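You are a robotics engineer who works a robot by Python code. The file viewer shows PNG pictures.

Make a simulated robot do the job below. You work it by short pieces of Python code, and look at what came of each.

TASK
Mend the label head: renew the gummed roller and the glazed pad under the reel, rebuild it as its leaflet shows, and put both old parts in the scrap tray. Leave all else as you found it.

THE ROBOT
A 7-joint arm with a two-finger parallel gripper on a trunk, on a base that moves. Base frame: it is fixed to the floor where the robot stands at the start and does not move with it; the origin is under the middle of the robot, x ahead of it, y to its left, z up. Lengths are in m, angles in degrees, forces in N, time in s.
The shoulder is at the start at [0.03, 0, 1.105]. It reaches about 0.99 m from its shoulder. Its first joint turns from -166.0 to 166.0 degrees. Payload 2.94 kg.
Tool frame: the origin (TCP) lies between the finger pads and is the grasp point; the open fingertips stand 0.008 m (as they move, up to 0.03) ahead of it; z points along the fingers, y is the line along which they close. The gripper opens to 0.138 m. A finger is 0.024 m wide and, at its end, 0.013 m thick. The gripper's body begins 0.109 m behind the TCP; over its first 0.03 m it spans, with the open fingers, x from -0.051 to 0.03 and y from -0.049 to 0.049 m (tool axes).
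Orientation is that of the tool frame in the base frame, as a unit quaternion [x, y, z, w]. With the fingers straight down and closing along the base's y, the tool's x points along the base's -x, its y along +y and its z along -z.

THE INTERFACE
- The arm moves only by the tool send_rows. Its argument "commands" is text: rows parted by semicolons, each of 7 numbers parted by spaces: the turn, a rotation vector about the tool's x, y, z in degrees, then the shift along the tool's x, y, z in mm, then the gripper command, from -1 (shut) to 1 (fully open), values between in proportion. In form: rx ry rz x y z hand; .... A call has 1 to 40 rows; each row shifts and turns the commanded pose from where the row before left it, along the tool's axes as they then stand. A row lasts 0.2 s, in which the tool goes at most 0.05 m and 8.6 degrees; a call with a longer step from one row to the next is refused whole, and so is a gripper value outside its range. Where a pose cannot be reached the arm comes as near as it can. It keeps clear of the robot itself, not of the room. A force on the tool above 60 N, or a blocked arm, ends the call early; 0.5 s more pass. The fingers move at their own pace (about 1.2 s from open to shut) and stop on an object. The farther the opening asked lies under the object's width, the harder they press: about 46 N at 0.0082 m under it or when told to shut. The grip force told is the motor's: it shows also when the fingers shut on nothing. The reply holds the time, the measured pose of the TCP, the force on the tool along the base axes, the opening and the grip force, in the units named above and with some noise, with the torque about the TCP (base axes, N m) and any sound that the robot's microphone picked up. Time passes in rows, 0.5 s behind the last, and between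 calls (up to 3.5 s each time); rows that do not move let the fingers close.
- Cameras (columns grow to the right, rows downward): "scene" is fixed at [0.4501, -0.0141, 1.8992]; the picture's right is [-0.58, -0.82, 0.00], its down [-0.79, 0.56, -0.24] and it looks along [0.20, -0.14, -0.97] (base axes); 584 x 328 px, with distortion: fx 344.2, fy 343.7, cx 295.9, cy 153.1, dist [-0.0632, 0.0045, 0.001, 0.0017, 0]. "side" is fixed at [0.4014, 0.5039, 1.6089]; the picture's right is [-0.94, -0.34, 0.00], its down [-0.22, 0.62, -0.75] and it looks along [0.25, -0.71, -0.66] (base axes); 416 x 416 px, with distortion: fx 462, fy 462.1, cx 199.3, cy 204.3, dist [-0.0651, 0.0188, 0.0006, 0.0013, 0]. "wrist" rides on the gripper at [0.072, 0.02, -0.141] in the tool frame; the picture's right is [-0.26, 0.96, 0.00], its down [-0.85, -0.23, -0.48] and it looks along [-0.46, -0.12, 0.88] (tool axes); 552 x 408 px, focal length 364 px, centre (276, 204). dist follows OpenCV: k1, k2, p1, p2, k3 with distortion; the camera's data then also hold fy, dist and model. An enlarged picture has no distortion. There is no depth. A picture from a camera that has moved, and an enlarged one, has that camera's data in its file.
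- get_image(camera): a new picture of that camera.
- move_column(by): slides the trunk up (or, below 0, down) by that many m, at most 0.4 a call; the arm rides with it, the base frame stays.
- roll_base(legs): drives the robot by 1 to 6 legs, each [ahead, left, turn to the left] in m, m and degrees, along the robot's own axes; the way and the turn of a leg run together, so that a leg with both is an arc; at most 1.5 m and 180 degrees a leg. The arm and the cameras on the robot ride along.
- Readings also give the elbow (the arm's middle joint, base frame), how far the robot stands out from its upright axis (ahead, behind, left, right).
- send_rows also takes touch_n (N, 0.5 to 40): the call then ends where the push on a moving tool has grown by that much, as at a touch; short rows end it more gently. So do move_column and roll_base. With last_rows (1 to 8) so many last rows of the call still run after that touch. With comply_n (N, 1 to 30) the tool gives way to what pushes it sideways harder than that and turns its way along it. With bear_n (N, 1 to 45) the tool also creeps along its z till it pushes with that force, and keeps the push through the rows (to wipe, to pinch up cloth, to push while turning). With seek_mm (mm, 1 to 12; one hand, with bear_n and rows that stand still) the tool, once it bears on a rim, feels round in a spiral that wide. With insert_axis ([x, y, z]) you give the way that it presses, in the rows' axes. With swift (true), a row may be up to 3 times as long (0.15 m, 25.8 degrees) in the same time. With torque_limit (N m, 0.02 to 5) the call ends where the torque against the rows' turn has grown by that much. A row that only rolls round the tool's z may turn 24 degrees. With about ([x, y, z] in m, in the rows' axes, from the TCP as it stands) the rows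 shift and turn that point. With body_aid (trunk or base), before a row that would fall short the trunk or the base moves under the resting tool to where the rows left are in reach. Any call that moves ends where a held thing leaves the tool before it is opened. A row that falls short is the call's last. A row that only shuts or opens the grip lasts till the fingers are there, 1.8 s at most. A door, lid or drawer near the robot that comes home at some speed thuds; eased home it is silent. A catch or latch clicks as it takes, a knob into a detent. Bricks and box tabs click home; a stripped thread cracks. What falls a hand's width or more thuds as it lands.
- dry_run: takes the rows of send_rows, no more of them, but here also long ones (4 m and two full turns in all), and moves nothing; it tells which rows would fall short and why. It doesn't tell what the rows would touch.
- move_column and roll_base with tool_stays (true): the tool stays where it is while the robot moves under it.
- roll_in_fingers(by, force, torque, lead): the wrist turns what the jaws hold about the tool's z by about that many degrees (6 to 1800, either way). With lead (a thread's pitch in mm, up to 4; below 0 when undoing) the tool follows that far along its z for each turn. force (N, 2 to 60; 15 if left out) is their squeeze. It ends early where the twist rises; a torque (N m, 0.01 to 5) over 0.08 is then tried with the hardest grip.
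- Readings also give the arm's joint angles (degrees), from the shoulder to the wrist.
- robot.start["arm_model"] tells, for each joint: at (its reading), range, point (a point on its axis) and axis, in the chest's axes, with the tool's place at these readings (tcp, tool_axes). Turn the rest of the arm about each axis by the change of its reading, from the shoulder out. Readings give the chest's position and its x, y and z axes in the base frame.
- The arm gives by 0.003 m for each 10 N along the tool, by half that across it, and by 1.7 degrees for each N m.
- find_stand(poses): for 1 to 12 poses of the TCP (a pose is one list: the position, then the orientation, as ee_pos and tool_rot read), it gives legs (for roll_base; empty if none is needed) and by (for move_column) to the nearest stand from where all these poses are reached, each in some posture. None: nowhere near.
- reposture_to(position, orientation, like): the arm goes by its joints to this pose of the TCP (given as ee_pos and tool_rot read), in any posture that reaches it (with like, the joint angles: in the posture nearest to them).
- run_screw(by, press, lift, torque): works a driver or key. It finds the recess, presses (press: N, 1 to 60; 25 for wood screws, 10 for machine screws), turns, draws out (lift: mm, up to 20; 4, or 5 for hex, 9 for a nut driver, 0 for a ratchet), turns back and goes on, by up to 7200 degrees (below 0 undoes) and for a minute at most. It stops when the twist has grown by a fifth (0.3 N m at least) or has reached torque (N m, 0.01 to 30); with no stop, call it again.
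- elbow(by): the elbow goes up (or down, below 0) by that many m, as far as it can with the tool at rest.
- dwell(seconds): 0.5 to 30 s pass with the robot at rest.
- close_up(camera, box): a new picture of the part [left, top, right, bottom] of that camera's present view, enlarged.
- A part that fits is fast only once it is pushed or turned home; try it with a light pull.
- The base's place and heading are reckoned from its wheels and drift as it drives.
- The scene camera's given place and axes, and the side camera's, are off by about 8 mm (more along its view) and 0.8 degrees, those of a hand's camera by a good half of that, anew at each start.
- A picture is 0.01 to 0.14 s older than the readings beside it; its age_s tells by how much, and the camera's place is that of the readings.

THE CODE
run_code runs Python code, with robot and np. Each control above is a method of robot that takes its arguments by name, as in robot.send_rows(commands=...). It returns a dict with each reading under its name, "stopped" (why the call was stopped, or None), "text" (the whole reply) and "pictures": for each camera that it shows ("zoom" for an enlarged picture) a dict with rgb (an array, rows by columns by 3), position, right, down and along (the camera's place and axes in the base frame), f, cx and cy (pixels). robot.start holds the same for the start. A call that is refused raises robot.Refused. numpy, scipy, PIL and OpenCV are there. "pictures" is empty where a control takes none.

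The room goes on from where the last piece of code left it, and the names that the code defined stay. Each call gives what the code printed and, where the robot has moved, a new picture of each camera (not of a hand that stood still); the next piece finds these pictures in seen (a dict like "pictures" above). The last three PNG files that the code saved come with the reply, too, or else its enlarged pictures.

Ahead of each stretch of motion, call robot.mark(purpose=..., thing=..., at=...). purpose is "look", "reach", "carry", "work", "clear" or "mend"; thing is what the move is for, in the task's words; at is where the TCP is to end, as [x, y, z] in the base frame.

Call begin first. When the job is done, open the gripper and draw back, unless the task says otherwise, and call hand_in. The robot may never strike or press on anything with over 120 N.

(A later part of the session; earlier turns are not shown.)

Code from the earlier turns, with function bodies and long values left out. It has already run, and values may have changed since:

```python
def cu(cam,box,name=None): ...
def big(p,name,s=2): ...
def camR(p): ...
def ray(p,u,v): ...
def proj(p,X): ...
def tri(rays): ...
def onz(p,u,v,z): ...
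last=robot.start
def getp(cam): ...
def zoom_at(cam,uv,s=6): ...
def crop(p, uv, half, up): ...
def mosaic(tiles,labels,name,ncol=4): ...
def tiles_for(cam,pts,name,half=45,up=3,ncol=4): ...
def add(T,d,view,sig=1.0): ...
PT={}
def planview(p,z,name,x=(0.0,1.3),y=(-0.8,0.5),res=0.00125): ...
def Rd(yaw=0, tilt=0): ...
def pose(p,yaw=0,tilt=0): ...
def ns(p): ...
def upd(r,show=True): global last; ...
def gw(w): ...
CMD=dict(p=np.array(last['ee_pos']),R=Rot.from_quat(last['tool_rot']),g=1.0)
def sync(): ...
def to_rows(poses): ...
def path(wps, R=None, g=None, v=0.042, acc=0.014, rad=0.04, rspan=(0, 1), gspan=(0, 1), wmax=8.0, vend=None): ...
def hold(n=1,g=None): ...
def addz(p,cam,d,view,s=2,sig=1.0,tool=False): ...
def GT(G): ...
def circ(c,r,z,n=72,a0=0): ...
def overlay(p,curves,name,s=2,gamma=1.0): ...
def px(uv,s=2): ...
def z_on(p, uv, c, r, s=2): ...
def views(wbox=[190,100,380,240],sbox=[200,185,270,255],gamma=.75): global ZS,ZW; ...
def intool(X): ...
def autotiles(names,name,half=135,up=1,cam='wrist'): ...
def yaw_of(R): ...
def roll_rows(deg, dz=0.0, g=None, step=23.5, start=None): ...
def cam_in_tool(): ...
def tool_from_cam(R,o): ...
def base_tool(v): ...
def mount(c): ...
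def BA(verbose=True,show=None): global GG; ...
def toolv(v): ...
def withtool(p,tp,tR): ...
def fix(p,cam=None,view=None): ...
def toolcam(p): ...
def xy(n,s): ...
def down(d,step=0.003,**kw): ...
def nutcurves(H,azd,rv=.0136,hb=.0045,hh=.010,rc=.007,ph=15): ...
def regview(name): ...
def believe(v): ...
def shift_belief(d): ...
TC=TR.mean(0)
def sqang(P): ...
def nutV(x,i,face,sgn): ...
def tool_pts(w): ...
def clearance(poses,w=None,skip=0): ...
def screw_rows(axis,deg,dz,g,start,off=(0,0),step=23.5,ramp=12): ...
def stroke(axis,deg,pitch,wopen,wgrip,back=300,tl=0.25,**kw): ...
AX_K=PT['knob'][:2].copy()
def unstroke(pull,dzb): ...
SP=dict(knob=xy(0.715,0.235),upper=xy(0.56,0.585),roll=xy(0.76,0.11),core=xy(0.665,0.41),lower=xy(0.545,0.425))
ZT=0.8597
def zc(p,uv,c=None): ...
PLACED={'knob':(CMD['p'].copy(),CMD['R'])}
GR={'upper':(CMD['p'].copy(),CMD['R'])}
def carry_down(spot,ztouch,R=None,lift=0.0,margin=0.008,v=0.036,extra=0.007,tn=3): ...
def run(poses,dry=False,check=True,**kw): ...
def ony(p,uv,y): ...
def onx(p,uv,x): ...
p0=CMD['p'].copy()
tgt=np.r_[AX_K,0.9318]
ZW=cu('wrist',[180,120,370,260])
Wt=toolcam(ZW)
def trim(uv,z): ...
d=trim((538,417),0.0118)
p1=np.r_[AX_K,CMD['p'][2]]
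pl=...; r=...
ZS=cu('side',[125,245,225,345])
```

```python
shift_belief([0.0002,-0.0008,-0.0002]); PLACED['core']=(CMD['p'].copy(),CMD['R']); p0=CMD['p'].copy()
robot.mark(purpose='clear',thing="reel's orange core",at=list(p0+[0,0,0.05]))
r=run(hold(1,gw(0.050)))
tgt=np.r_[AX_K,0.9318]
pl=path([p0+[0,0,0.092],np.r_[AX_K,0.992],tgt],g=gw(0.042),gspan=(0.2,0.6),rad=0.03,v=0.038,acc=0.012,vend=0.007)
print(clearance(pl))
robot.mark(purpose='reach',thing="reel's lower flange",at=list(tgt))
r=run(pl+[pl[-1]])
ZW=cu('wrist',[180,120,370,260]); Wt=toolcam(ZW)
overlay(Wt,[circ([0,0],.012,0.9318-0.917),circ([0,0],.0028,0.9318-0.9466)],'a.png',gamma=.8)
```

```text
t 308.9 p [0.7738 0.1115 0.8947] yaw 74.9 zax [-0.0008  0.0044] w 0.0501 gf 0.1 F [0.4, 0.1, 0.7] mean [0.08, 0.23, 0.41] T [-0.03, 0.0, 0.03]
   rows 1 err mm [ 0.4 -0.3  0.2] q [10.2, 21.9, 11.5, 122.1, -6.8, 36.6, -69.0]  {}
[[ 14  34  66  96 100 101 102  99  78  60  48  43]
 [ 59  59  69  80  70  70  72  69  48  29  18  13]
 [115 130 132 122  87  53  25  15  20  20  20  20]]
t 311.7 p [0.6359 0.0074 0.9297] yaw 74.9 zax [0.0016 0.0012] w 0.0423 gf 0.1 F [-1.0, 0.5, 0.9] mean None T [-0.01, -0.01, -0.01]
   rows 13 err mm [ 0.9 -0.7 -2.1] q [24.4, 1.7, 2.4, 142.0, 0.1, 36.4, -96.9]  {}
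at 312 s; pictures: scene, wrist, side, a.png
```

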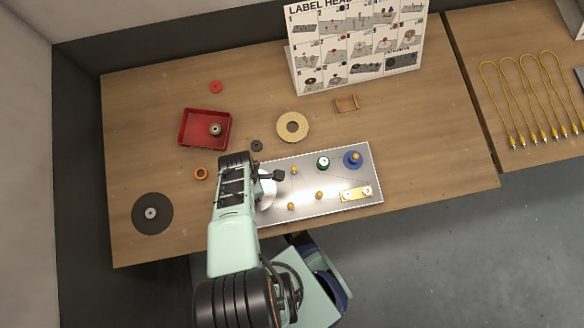

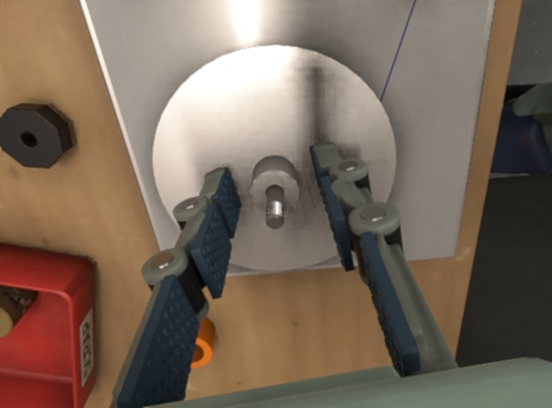

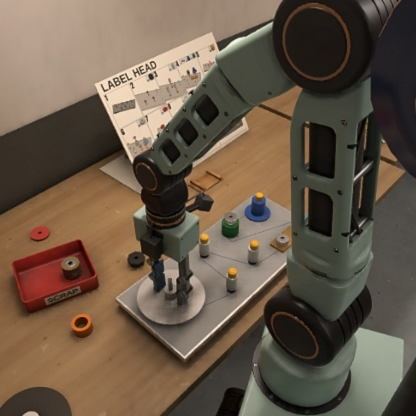

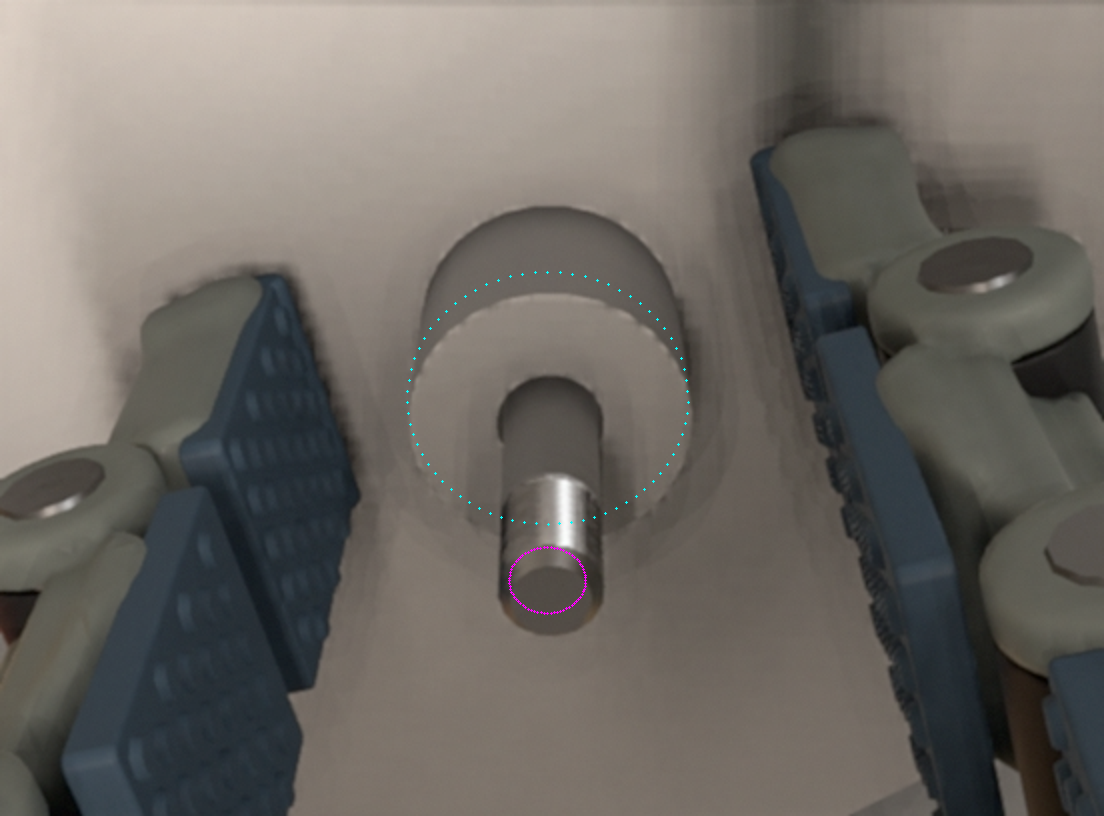

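```python
def zest():
    p2,_=tool_from_cam(camR(ZW),np.array(ZW['position'])); print('z reading, cam, cmd',last['ee_pos'][2],p2[2],CMD['p'][2]); return (last['ee_pos'][2]+p2[2]+0.5*CMD['p'][2])/2.5
z=zest(); d=trim((552,599),z-0.9466); d2=trim((551,421),z-0.917)
CMD['p']=np.r_[AX_K-d2[:2],z]; p1=np.r_[AX_K,0.931]
robot.mark(purpose='work',thing="reel's lower flange",at=list(p1+[0,0,0.058]))
r=run([(p1,CMD['R'],gw(0.033)),(p1,CMD['R'],gw(0.016)),(p1,CMD['R'],gw(0.016))])
GR['lower']=(CMD['p'].copy(),CMD['R'])
if r['grasp_force']>15: r=down(-0.058,step=0.005,touch_n=12)
ZS=cu('side',[115,225,225,335]); big(ZS,'a.png'); ZW=cu('wrist',[180,120,370,260]); big(ZW,'b.png')
```

```text
z reading, cam, cmd 0.9297 0.9314433747522305 0.9318
offset in tool [ -1.0057   0.0559 -15.7827]
offset in tool [-1.3273 -0.085  13.8173]
t 312.8 p [0.6352 0.0104 0.9307] yaw 74.9 zax [0.0016 0.0012] w 0.0237 gf 35.7 F [-0.3, -0.4, 0.8] mean [0.12, 0.22, 0.16] T [-0.01, 0.0, 0.01]
   rows 3 err mm [ 0.2  2.3 -0.3] q [24.1, 1.6, 2.6, 142.0, 0.1, 36.4, -96.4]  {}
t 315.7 p [0.6349 0.0093 0.9887] yaw 74.9 zax [0.0032 0.0024] w 0.0237 gf 35.7 F [0.9, -0.6, -0.6] mean None T [-0.01, -0.02, -0.01]
   rows 12 err mm [-0.1  1.2 -0.3] q [23.9, -6.3, 2.2, 137.8, 0.5, 48.5, -97.0]  {}
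at 316 s; pictures: scene, wrist, side, a.png, b.png
```

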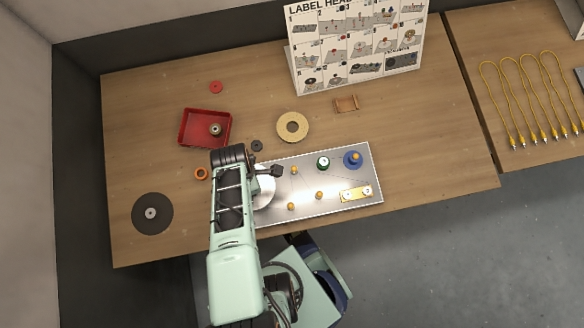

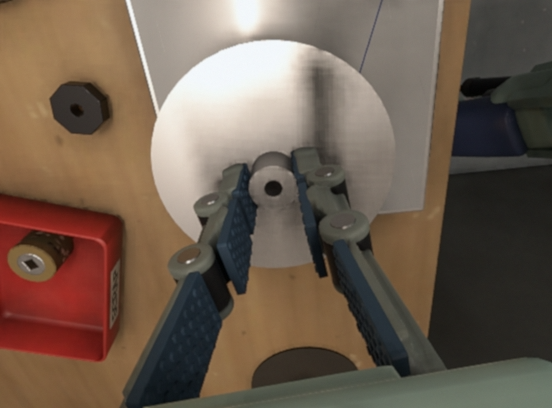

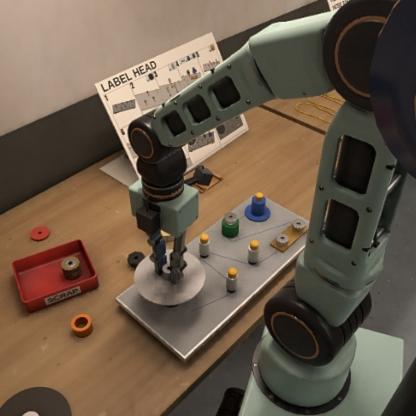

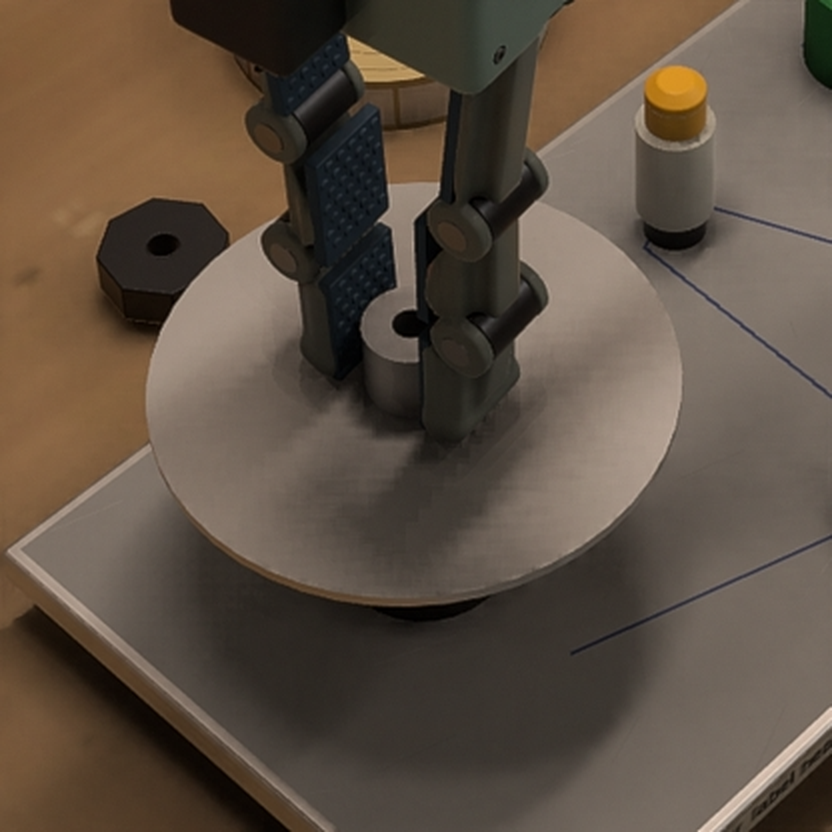

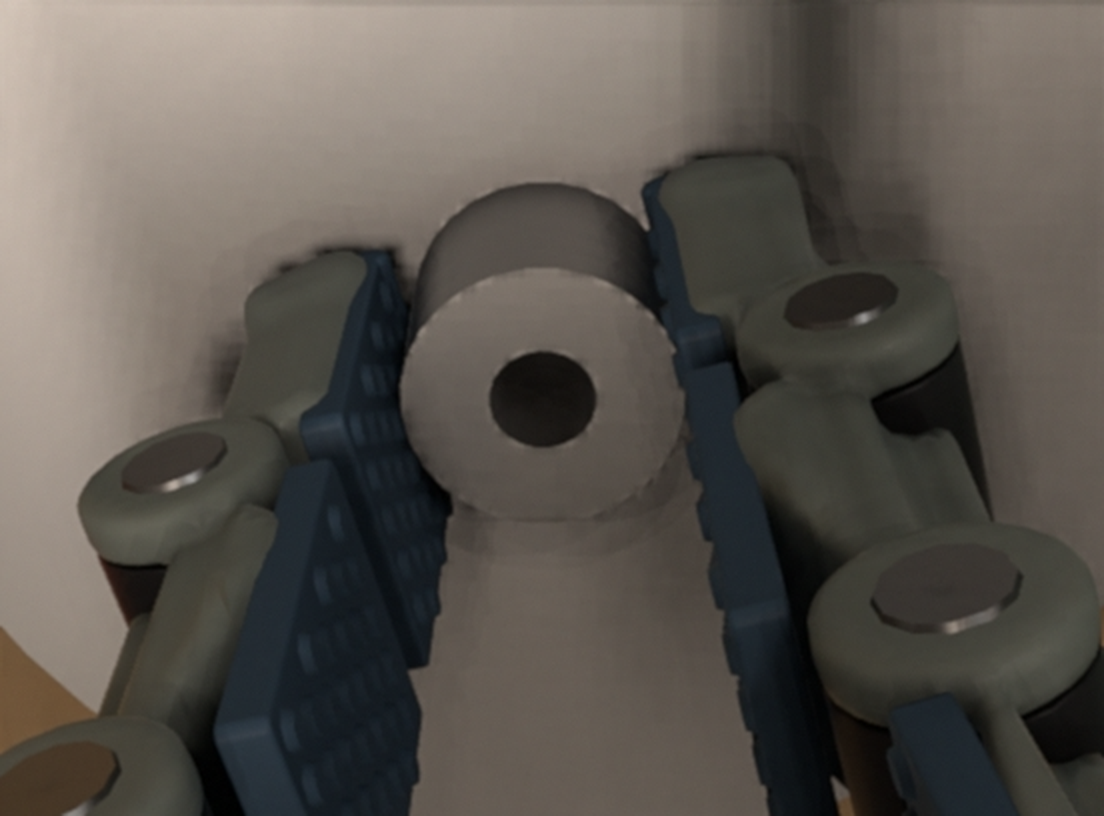

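```python
Wt=toolcam(ZW); print(onz(Wt,*px((543,398)),0.014)*1000)
shift_belief([0,0.0007,0]); SP['lower']=xy(0.548,0.427)
robot.mark(purpose='carry',thing="reel's lower flange",at=list(np.r_[SP['lower'],0.8952]))
pl=path([np.r_[xy(0.597,0.33),0.99],np.r_[SP['lower'],0.965],np.r_[SP['lower'],0.9032]],rad=0.03,v=0.03,acc=0.01,vend=0.008)
print(np.array([np.r_[ns(q[0]),q[0][2]] for q in pl]))
r=run(pl)
if not r['stopped']: r=down(0.015,step=0.0019,touch_n=3)
ZS=cu('side',[140,265,205,330]); ZC=cu('scene',[225,172,285,208]); big(ZS,'a.png'); big(ZC,'b.png')
```

```text
[ 0.8752 -0.1986 14.    ]
[[0.5794 0.2707 0.9891]
 [0.584  0.2862 0.9893]
 [0.5908 0.3111 0.9895]
 [0.59   0.3394 0.9868]
 [0.5793 0.3651 0.9809]
 [0.5667 0.39   0.9745]
 [0.5545 0.4142 0.9656]
 [0.5482 0.4266 0.9421]
 [0.548  0.427  0.9215]
 [0.548  0.427  0.9085]
 [0.548  0.427  0.9032]]
t 318.3 p [0.674  0.1711 0.9039] yaw 75.0 zax [0.0016 0.0012] w 0.0237 gf 36.4 F [-0.1, 0.5, -1.3] mean None T [0.01, 0.0, 0.01]
   rows 11 err mm [0.3 1.5 0.7] q [6.5, 9.8, 18.4, 139.1, -5.7, 31.7, -58.3]  {}
t 320.1 p [0.6748 0.1708 0.8953] yaw 74.9 zax [0.0016 0.0012] w 0.0237 gf 35.2 F [0.5, -0.2, -0.1] mean None T [-0.04, -0.02, -0.02]
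   rows 8 err mm [1.1 1.2 0. ] q [6.1, 11.1, 18.1, 139.5, -6.7, 30.1, -57.5] STOP: stopped in row 7: the force on the tool changed by as much as was asked; the commanded pose now lies on the row's line, as far along as the tool got {}
at 320 s; pictures: scene, wrist, side, a.png, b.png
```

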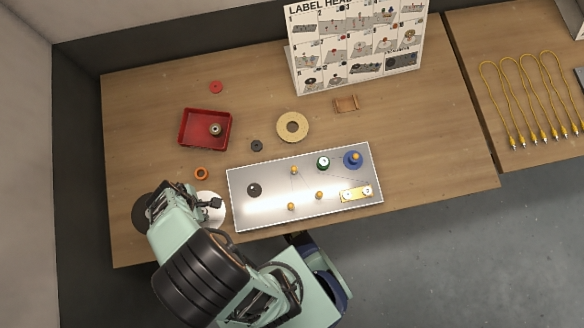

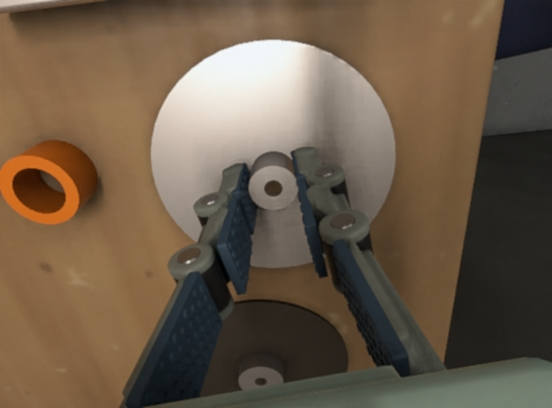

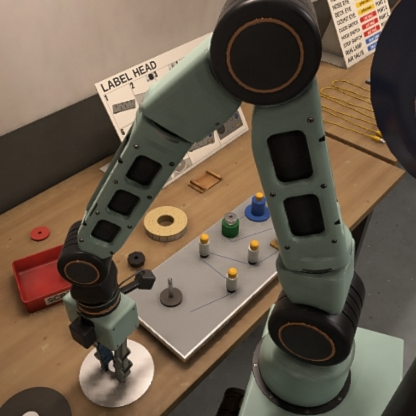

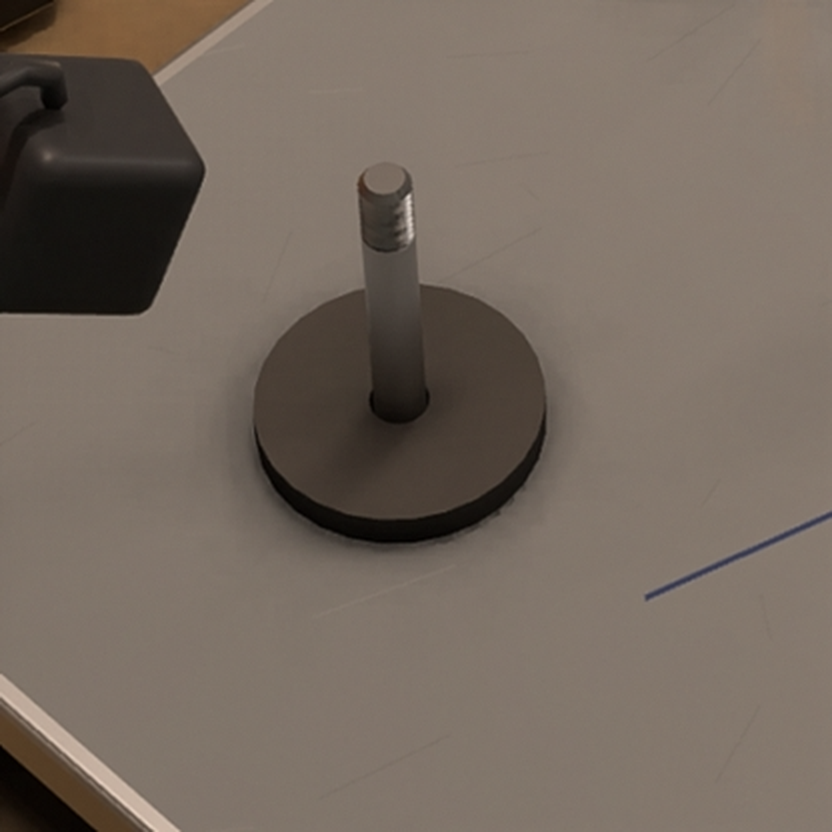

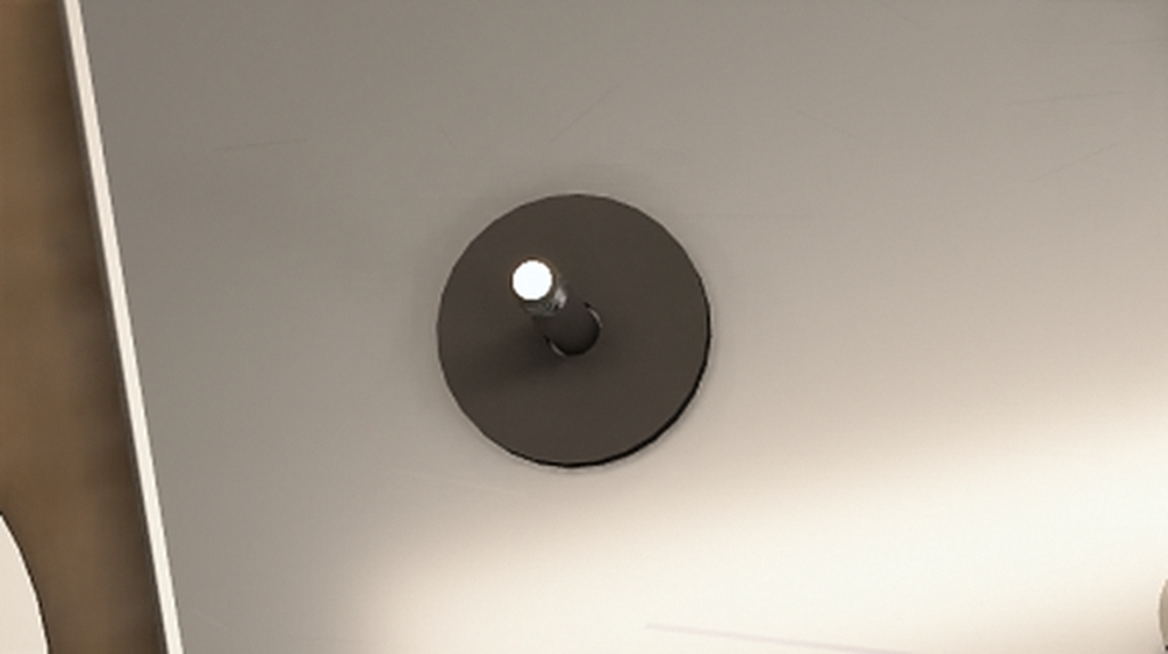

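```python
Sf=fix(ZS,'side'); Cf=fix(ZC,'scene')
addz(ZS,'side',{'spin':(384,179)},'side'); addz(ZC,'scene',{'spin':(532,280)},'scene'); PT['spin']=np.r_[AX_K,0.9466]
print('spindle top',tri([ray(Sf,*px((384,179))),ray(Cf,*px((532,280)))]),'pad top',zc(Sf,(399,402)),z_on(Sf,(399,519),AX_K,.022),'bottom',z_on(Sf,(400,542),AX_K,.022))
A,B=[onz(Cf,*px(u),0.895) for u in [(438,329),(708,329)]]; print('dia',np.linalg.norm(A-B))
shift_belief([0.0005,0.001,0]); PLACED['lower']=(CMD['p'].copy(),CMD['R']); p0=CMD['p'].copy()
robot.mark(purpose='clear',thing="reel's lower flange",at=list(p0+[0,0,0.05]))
r=run(hold(1,gw(0.040)))
tgt=np.r_[AX_K,0.9245]
pl=path([p0+[0,0,0.07],np.r_[xy(0.592,0.33),0.989],np.r_[AX_K,0.987],tgt],g=gw(0.056),gspan=(0.15,0.55),rad=0.028,v=0.034,acc=0.012,vend=0.007)
print(clearance(pl))
robot.mark(purpose='reach',thing='glazed pad',at=list(np.r_[AX_K,0.919]))
r=run(pl)
if not r['stopped']: r=down(0.011,step=0.0012,touch_n=2.5)
ZW=cu('wrist',[170,100,380,260]); Wt=toolcam(ZW); z=zest()
overlay(Wt,[circ([0,0],.022,z-0.895),circ([0,0],.0028,z-0.9466)],'a.png',gamma=.7)
```

```text
spindle top (array([0.6352, 0.0083, 0.9464]), [np.float64(0.2), np.float64(0.2)]) pad top (np.float64(0.8942121999095002), np.float64(0.15596639929622974)) 0.8949943058030376 bottom 0.8893890528918489
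dia 0.04376727394804274
t 320.7 p [0.6747 0.1708 0.8953] yaw 74.9 zax [0.0016 0.0012] w 0.0402 gf 0.0 F [0.3, 0.4, -0.1] mean [0.2, -0.12, 0.19] T [-0.07, -0.02, 0.0]
   rows 1 err mm [0.5 0.2 0. ] q [6.1, 11.1, 18.1, 139.5, -6.7, 30.0, -57.5]  {}
[[ 15  35  67  84  91  98 100  94  71  53  41  36]
 [ 73  73  78  69  62  67  69  64  41  22  10   5]
 [118 133 148 122  89  58  29  22  26  26  26  26]]
t 323.5 p [0.6351 0.0064 0.9245] yaw 75.0 zax [0.0016 0.0012] w 0.0556 gf 0.0 F [-0.2, 0.4, 0.8] mean None T [0.0, 0.0, -0.01]
   rows 12 err mm [ 0.1 -1.7  0. ] q [22.7, 3.0, 0.9, 142.3, -0.1, 34.8, -96.7]  {}
t 325.2 p [0.636  0.0078 0.9204] yaw 75.0 zax [0.0016 0.0012] w 0.0556 gf 0.1 F [-0.8, -0.5, -0.1] mean None T [0.01, 0.02, 0.01]
   rows 10 err mm [ 1.  -0.3  0. ] q [22.7, 3.5, 0.9, 142.6, -0.1, 33.9, -96.6] STOP: stopped in row 6: the force on the tool changed by as much as was asked; the commanded pose now lies on the row's line, as far along as the tool got {}
z reading, cam, cmd 0.9204 0.9197162645838411 0.9204
at 325 s; pictures: scene, wrist, side, a.png
```

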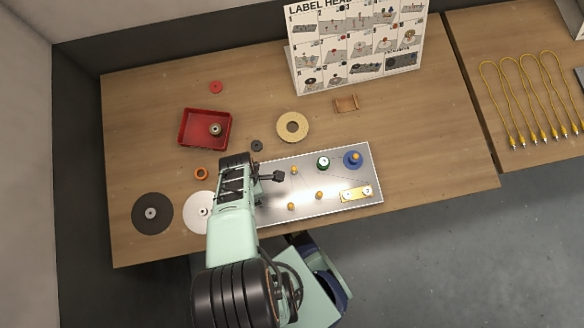

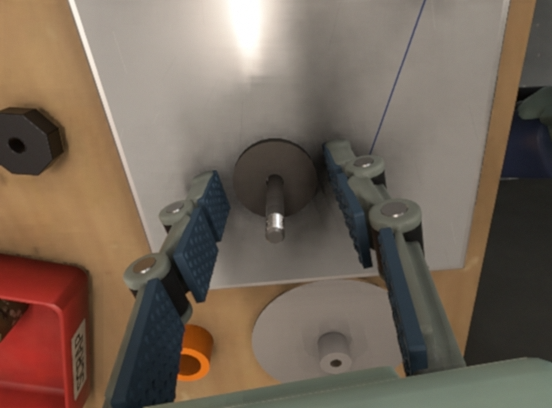

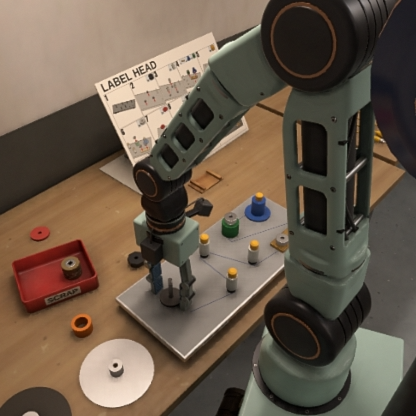

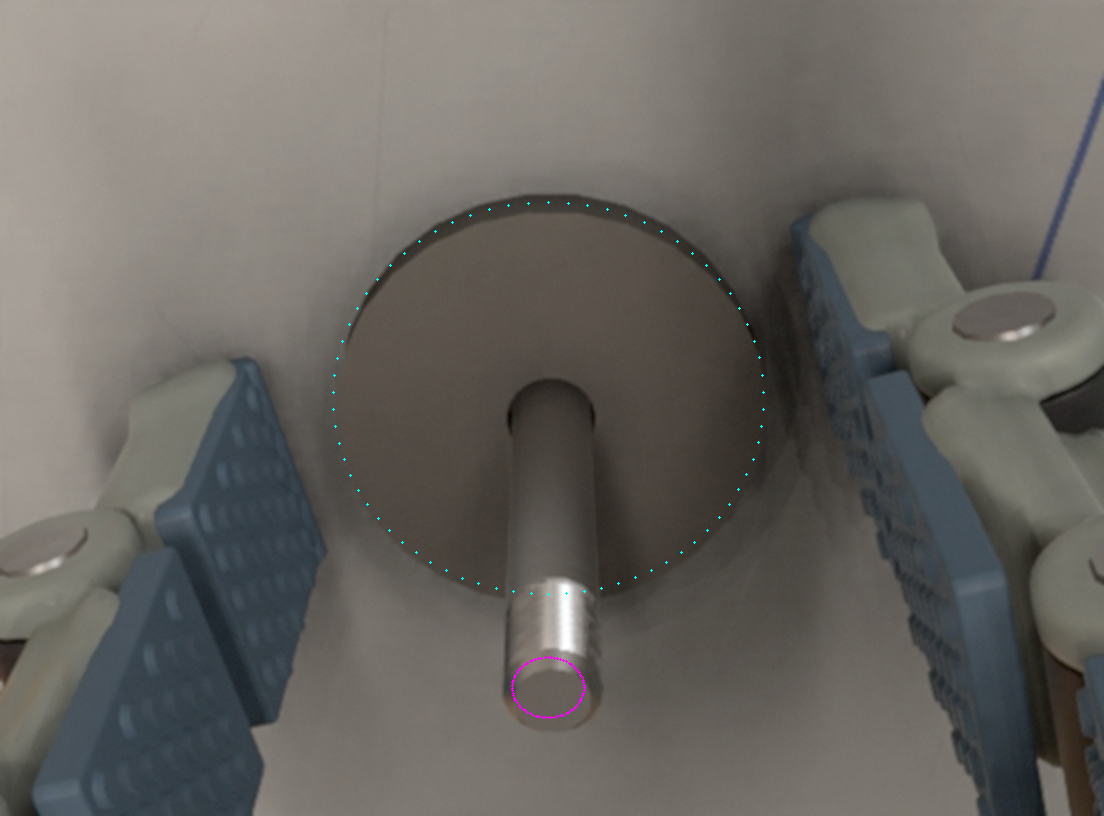

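```python
ZS=cu('side',[140,262,205,327]); Sf=fix(ZS,'side')
R=CMD['R']; p=np.array([0.6355,0.0077,z])
def tiprect(w,zz,sy): 
    V=np.array([(-.012,sy*w/2,zz),(.012,sy*w/2,zz),(.012,sy*(w/2+.013),zz),(-.012,sy*(w/2+.013),zz),(-.012,sy*w/2,zz)])
    return np.concatenate([np.linspace(V[i],V[i+1],8) for i in range(4)])
cs=[p+R.apply(tiprect(.0556,z-0.8895,s)) for s in (1,-1)]
overlay(Sf,cs,'a.png',s=3,gamma=.6)
```

```text
at 325 s; pictures: a.png
```

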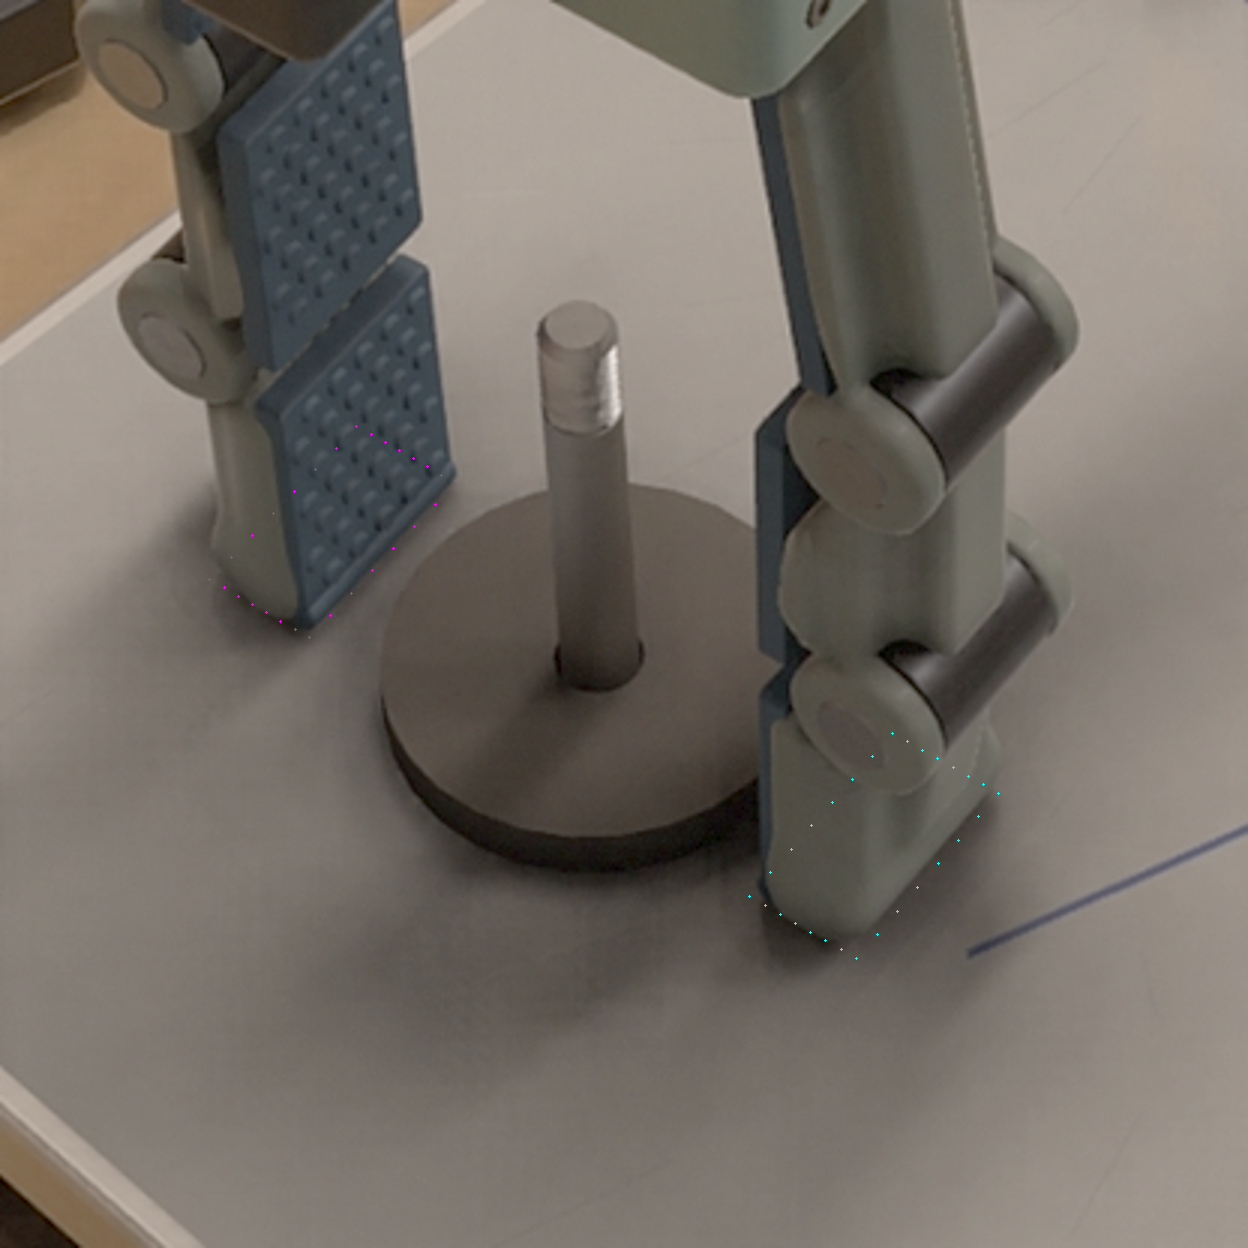

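```python
d=trim((553,697),z-0.9465); d2=trim((551,415),z-0.895)
CMD['p']=np.r_[AX_K-(d[:2]+d2[:2])/2,z]; p1=np.r_[AX_K,z+0.0003]; ZPAD=p1[2]
robot.mark(purpose='work',thing='glazed pad',at=list(p1+[0,0,0.064]))
r=run([(p1,CMD['R'],gw(0.050)),(p1,CMD['R'],gw(0.036)),(p1,CMD['R'],gw(0.036))])
ZW0=cu('wrist',[170,100,380,260])
if r['grasp_force']>15: r=down(-0.064,step=0.005,touch_n=8)
ZS=cu('side',[135,235,205,305]); big(ZS,'a.png'); ZW=cu('wrist',[170,100,380,260]); big(ZW,'b.png')
```

```text
offset in tool [ -0.9722   0.12   -26.3735]
offset in tool [-0.6797  0.0657 25.1265]
t 326.5 p [0.6355 0.0078 0.9195] yaw 75.0 zax [0.0016 0.0012] w 0.0431 gf 31.9 F [0.2, -0.3, 0.9] mean [-0.41, 0.09, -0.04] T [0.02, -0.02, 0.02]
   rows 3 err mm [ 0.5 -0.3 -0.9] q [22.6, 3.4, 1.0, 142.5, -0.1, 34.1, -96.5]  {}
t 329.6 p [0.6354 0.0075 0.9835] yaw 75.0 zax [0.0016 0.0012] w 0.0431 gf 31.4 F [0.0, 0.4, 0.1] mean None T [-0.01, -0.01, 0.0]
   rows 13 err mm [ 0.4 -0.6 -0.9] q [22.4, -5.6, 0.7, 138.2, 0.1, 47.4, -96.8]  {}
at 330 s; pictures: scene, wrist, side, a.png, b.png
```

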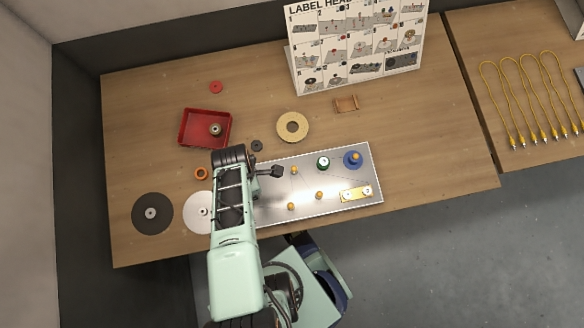

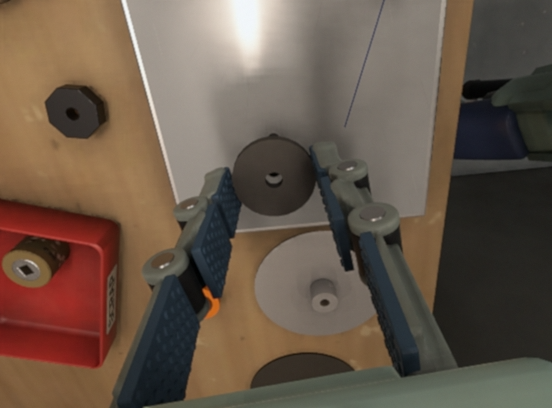

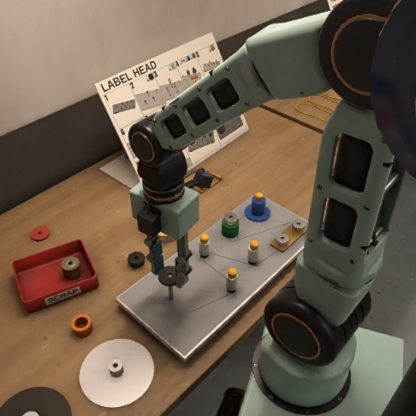

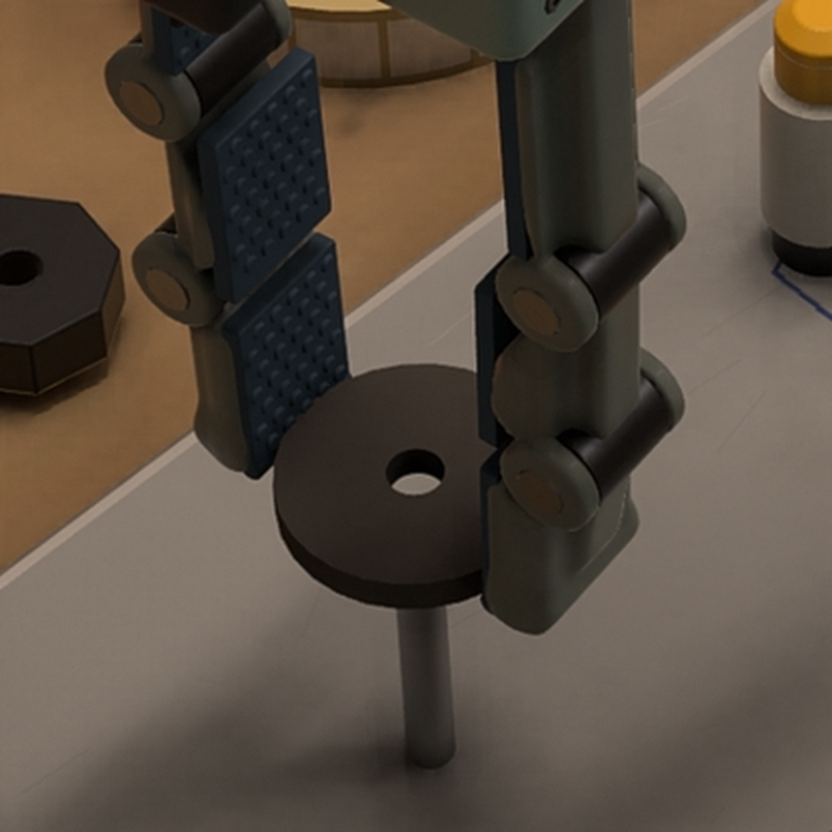

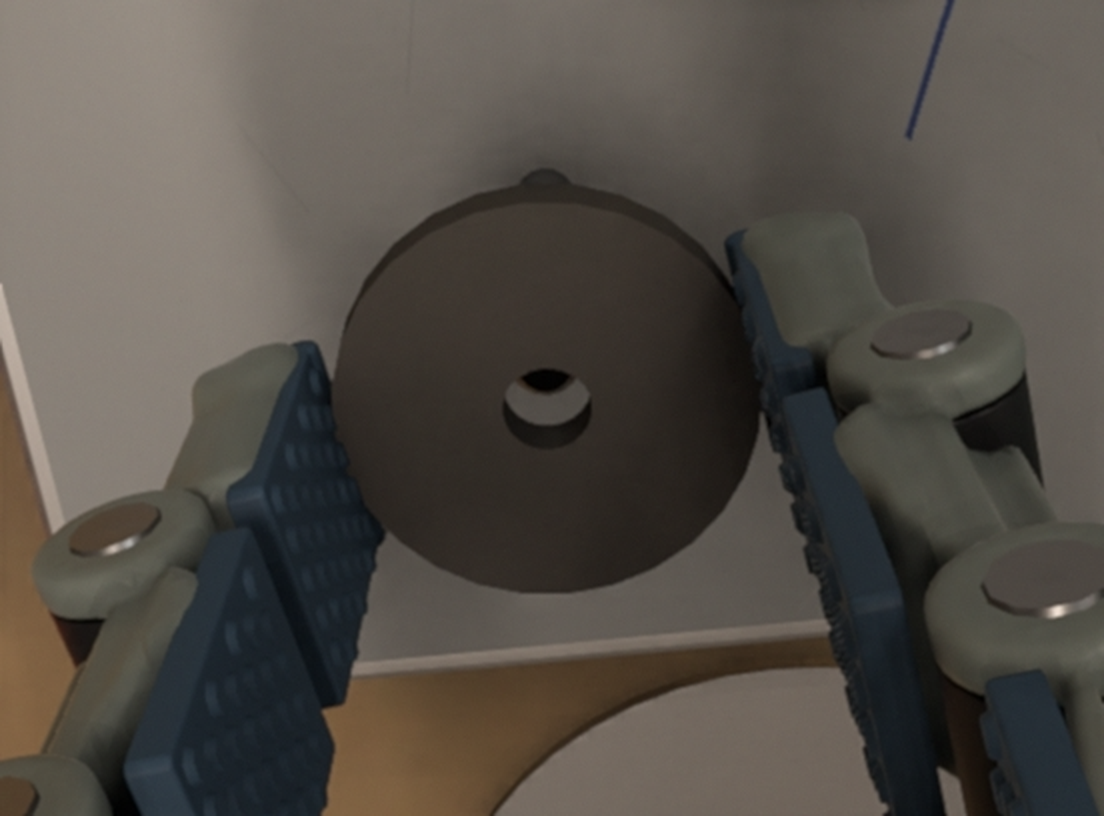

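```python
REF_PAD=dict(w=onz(toolcam(ZW),*px((547,408)),0.0248),side=(415,472)); print(REF_PAD)
shift_belief([0.0002,-0.0002,-0.0006])
spot=TC[:2]+0.029*np.array([np.cos(np.radians(48)),np.sin(np.radians(48))])
robot.mark(purpose='carry',thing='glazed pad',at=list(np.r_[spot,0.8937]))
pl=path([np.r_[AX_K+[0.04,0.005],0.99],np.r_[spot,0.975],np.r_[spot,0.902]],R=Rd(48),rspan=(0.05,0.7),rad=0.035,v=0.034,acc=0.009,vend=0.008)
r=run(pl)
if not r['stopped']: r=down(0.015,step=0.0019,touch_n=3)
WP=robot.get_image(camera='wrist')['pictures']['wrist']; regview('w13')
T13=autotiles(['pad'],'a.png',half=200,up=1)
```

```text
{'w': array([ 0.0003, -0.0001,  0.0248]), 'side': (415, 472)}
t 332.8 p [0.9055 0.0488 0.9018] yaw 48.3 zax [0.0038 0.0061] w 0.0431 gf 31.7 F [0.1, -0.4, 0.3] mean None T [0.02, 0.0, 0.03]
   rows 14 err mm [ 1.2 -0.  -0.2] q [9.4, 36.8, 3.4, 93.4, -2.2, 49.7, -53.4]  {}
t 334.6 p [0.905  0.0493 0.8932] yaw 48.3 zax [0.0038 0.0061] w 0.0431 gf 31.2 F [0.5, 0.8, 0.9] mean None T [-0.01, -0.03, 0.03]
   rows 8 err mm [0.7 0.5 0. ] q [9.4, 37.5, 3.4, 93.7, -2.3, 48.7, -53.4] STOP: stopped in row 7: the force on the tool changed by as much as was asked; the commanded pose now lies on the row's line, as far along as the tool got {}
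Traceback (most recent call last):
  File "code88", line 10, in <module>
    T13=autotiles(['pad'],'a.png',half=200,up=1)
  File "code24", line 7, in autotiles
    return tiles_for(cam,pts,name,half=half,up=up)
  File "code9", line 13, in tiles_for
    mosaic(list(T.values()),list(T.keys()),name,ncol)
    ~~~~~~^^^^^^^^^^^^^^^^^^^^^^^^^^^^^^^^^^^^^^^^^^^
  File "code8", line 23, in mosaic
    h,w=tiles[0]['rgb'].shape[:2]; n=len(tiles); nr=(n+ncol-1)//ncol
        ~~~~~^^^
IndexError: list index out of range
at 335 s; pictures: scene, wrist, side
```

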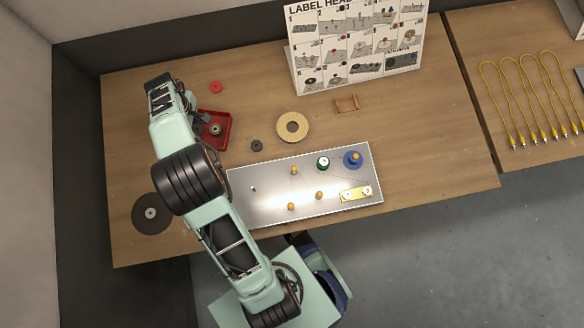

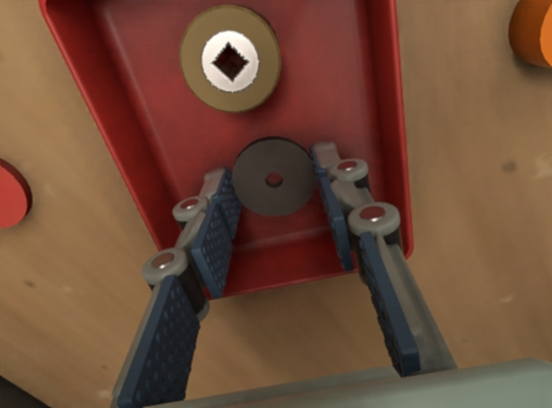

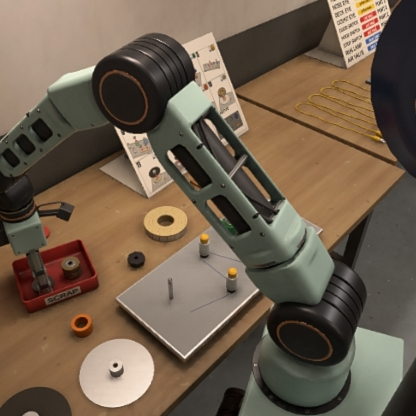

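```python
shift_belief([0.0007,0.0002,0]); p0=CMD['p'].copy(); PD=PT['pad'].copy()
robot.mark(purpose='clear',thing='glazed pad',at=list(p0+[0,0,0.05]))
r=run(hold(1,gw(0.051)))
tgt=np.r_[PD[:2],0.8975]
pl=path([p0+[0,0,0.068],np.r_[PD[:2],0.958],tgt],R=Rd(55),g=gw(0.058),gspan=(0.3,0.7),rspan=(0.25,0.75),rad=0.025,v=0.032,acc=0.011,vend=0.007)
robot.mark(purpose='reach',thing='new pad',at=list(np.r_[PD[:2],0.89]))
r=run(pl+[pl[-1]])
ZW=cu('wrist',[170,100,380,260]); Wt=toolcam(ZW); z=zest()
overlay(Wt,[circ([0,0],.022,z-(ZT+.0055)),circ([0,0],.0045,z-(ZT+.0055))],'a.png',gamma=.8)
```

```text
t 335.1 p [0.9049 0.0493 0.8932] yaw 48.3 zax [0.0038 0.0061] w 0.0511 gf 0.0 F [0.4, -1.0, -0.2] mean [0.03, 0.21, 0.0] T [0.01, -0.03, -0.02]
   rows 1 err mm [-0.1  0.3  0. ] q [9.3, 37.5, 3.4, 93.7, -2.3, 48.7, -53.3]  {}
t 337.8 p [ 0.9983 -0.0749  0.898 ] yaw 54.9 zax [-0.0054  0.0017] w 0.0579 gf 0.1 F [0.4, -0.3, -0.8] mean None T [-0.01, 0.03, 0.02]
   rows 13 err mm [0.1 1.3 0.5] q [18.8, 56.0, 4.1, 57.7, -3.7, 66.7, -69.8]  {}
z reading, cam, cmd 0.898 0.8978776001750912 0.8975
at 338 s; pictures: scene, wrist, side, a.png
```

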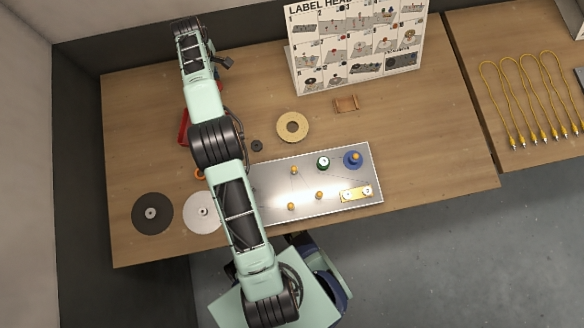

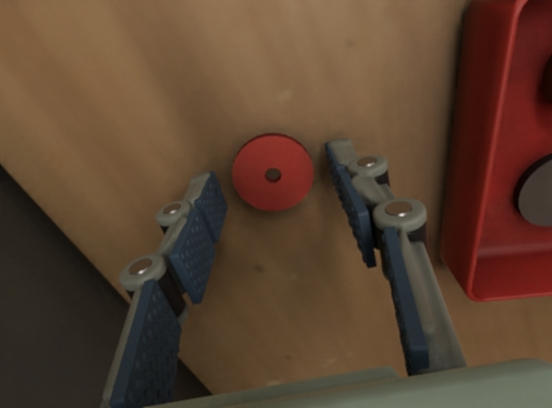

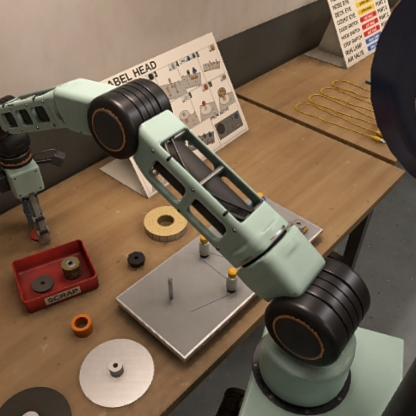

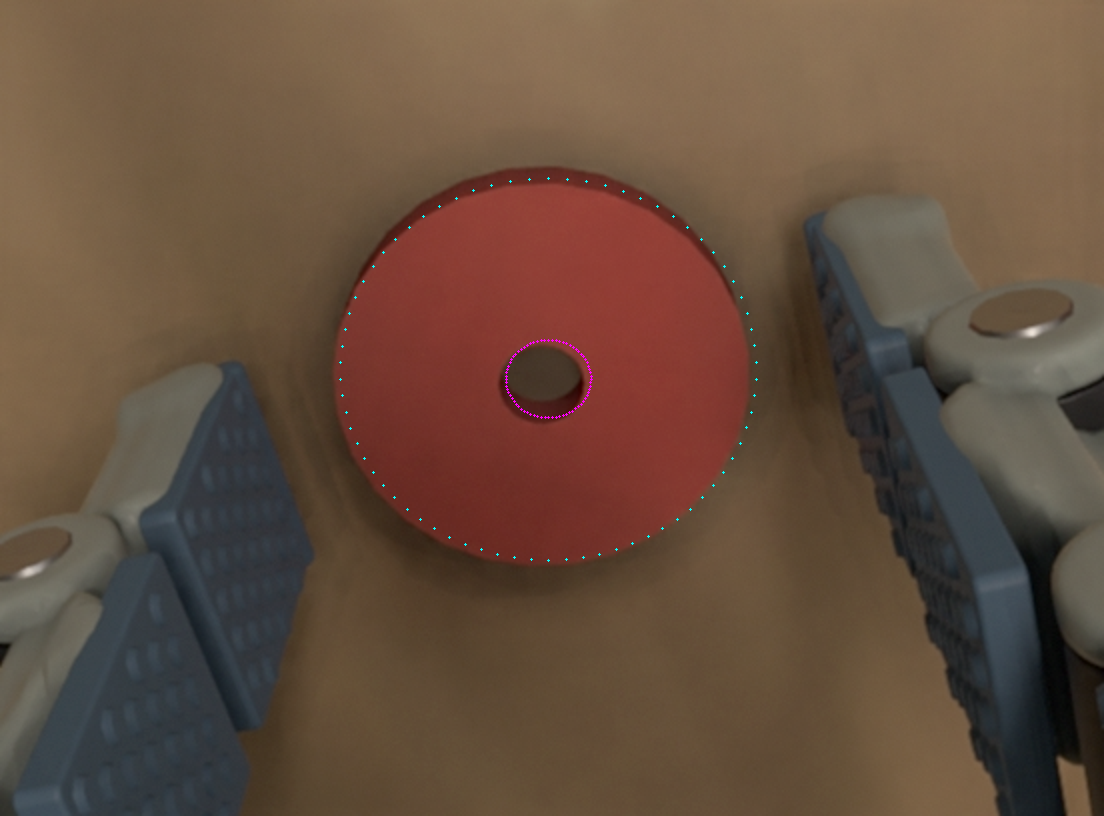

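```python
d=trim((543,384),z-(ZT+.0055)); CMD['p']=np.r_[PD[:2]-d[:2]+[0,0.0004],z]
zs=np.arange(z-0.0012,0.8855,-0.0012)
r=run([(np.r_[PD[:2],zz],CMD['R'],gw(0.056)) for zz in zs],touch_n=2.5)
if r['stopped']:
    p1=CMD['p']+[0,0,0.0002]
    r=run([(p1,CMD['R'],gw(0.036))]*2)
ZW=cu('wrist',[170,100,380,260]); Wt=toolcam(ZW); z=zest()
overlay(Wt,[circ([0,0],.022,0.0248),circ([0,0],.0045,0.0248)],'a.png',gamma=.8)
```

```text
offset in tool [-0.3561 -0.7219 32.651 ]
t 340.3 p [ 0.9976 -0.0776  0.8885] yaw 54.9 zax [-0.0027  0.0009] w 0.0557 gf 0.1 F [0.0, -0.6, -0.1] mean None T [0.0, -0.03, 0.03]
   rows 10 err mm [-0.6 -1.4  0. ] q [18.8, 56.6, 4.1, 57.9, -3.7, 65.8, -69.8] STOP: stopped in row 10: the force on the tool changed by as much as was asked; the commanded pose now lies on the row's line, as far along as the tool got {}
t 341.4 p [ 0.9977 -0.0777  0.8889] yaw 54.8 zax [-0.0036  0.0026] w 0.0435 gf 35.7 F [0.2, 0.5, -1.0] mean None T [-0.01, -0.01, -0.03]
   rows 2 err mm [-0.5 -1.5  0.2] q [18.8, 56.5, 4.1, 58.0, -3.7, 65.7, -69.8]  {}
z reading, cam, cmd 0.8889 0.8898524466813124 0.8886999999999999
at 341 s; pictures: scene, wrist, side, a.png
```

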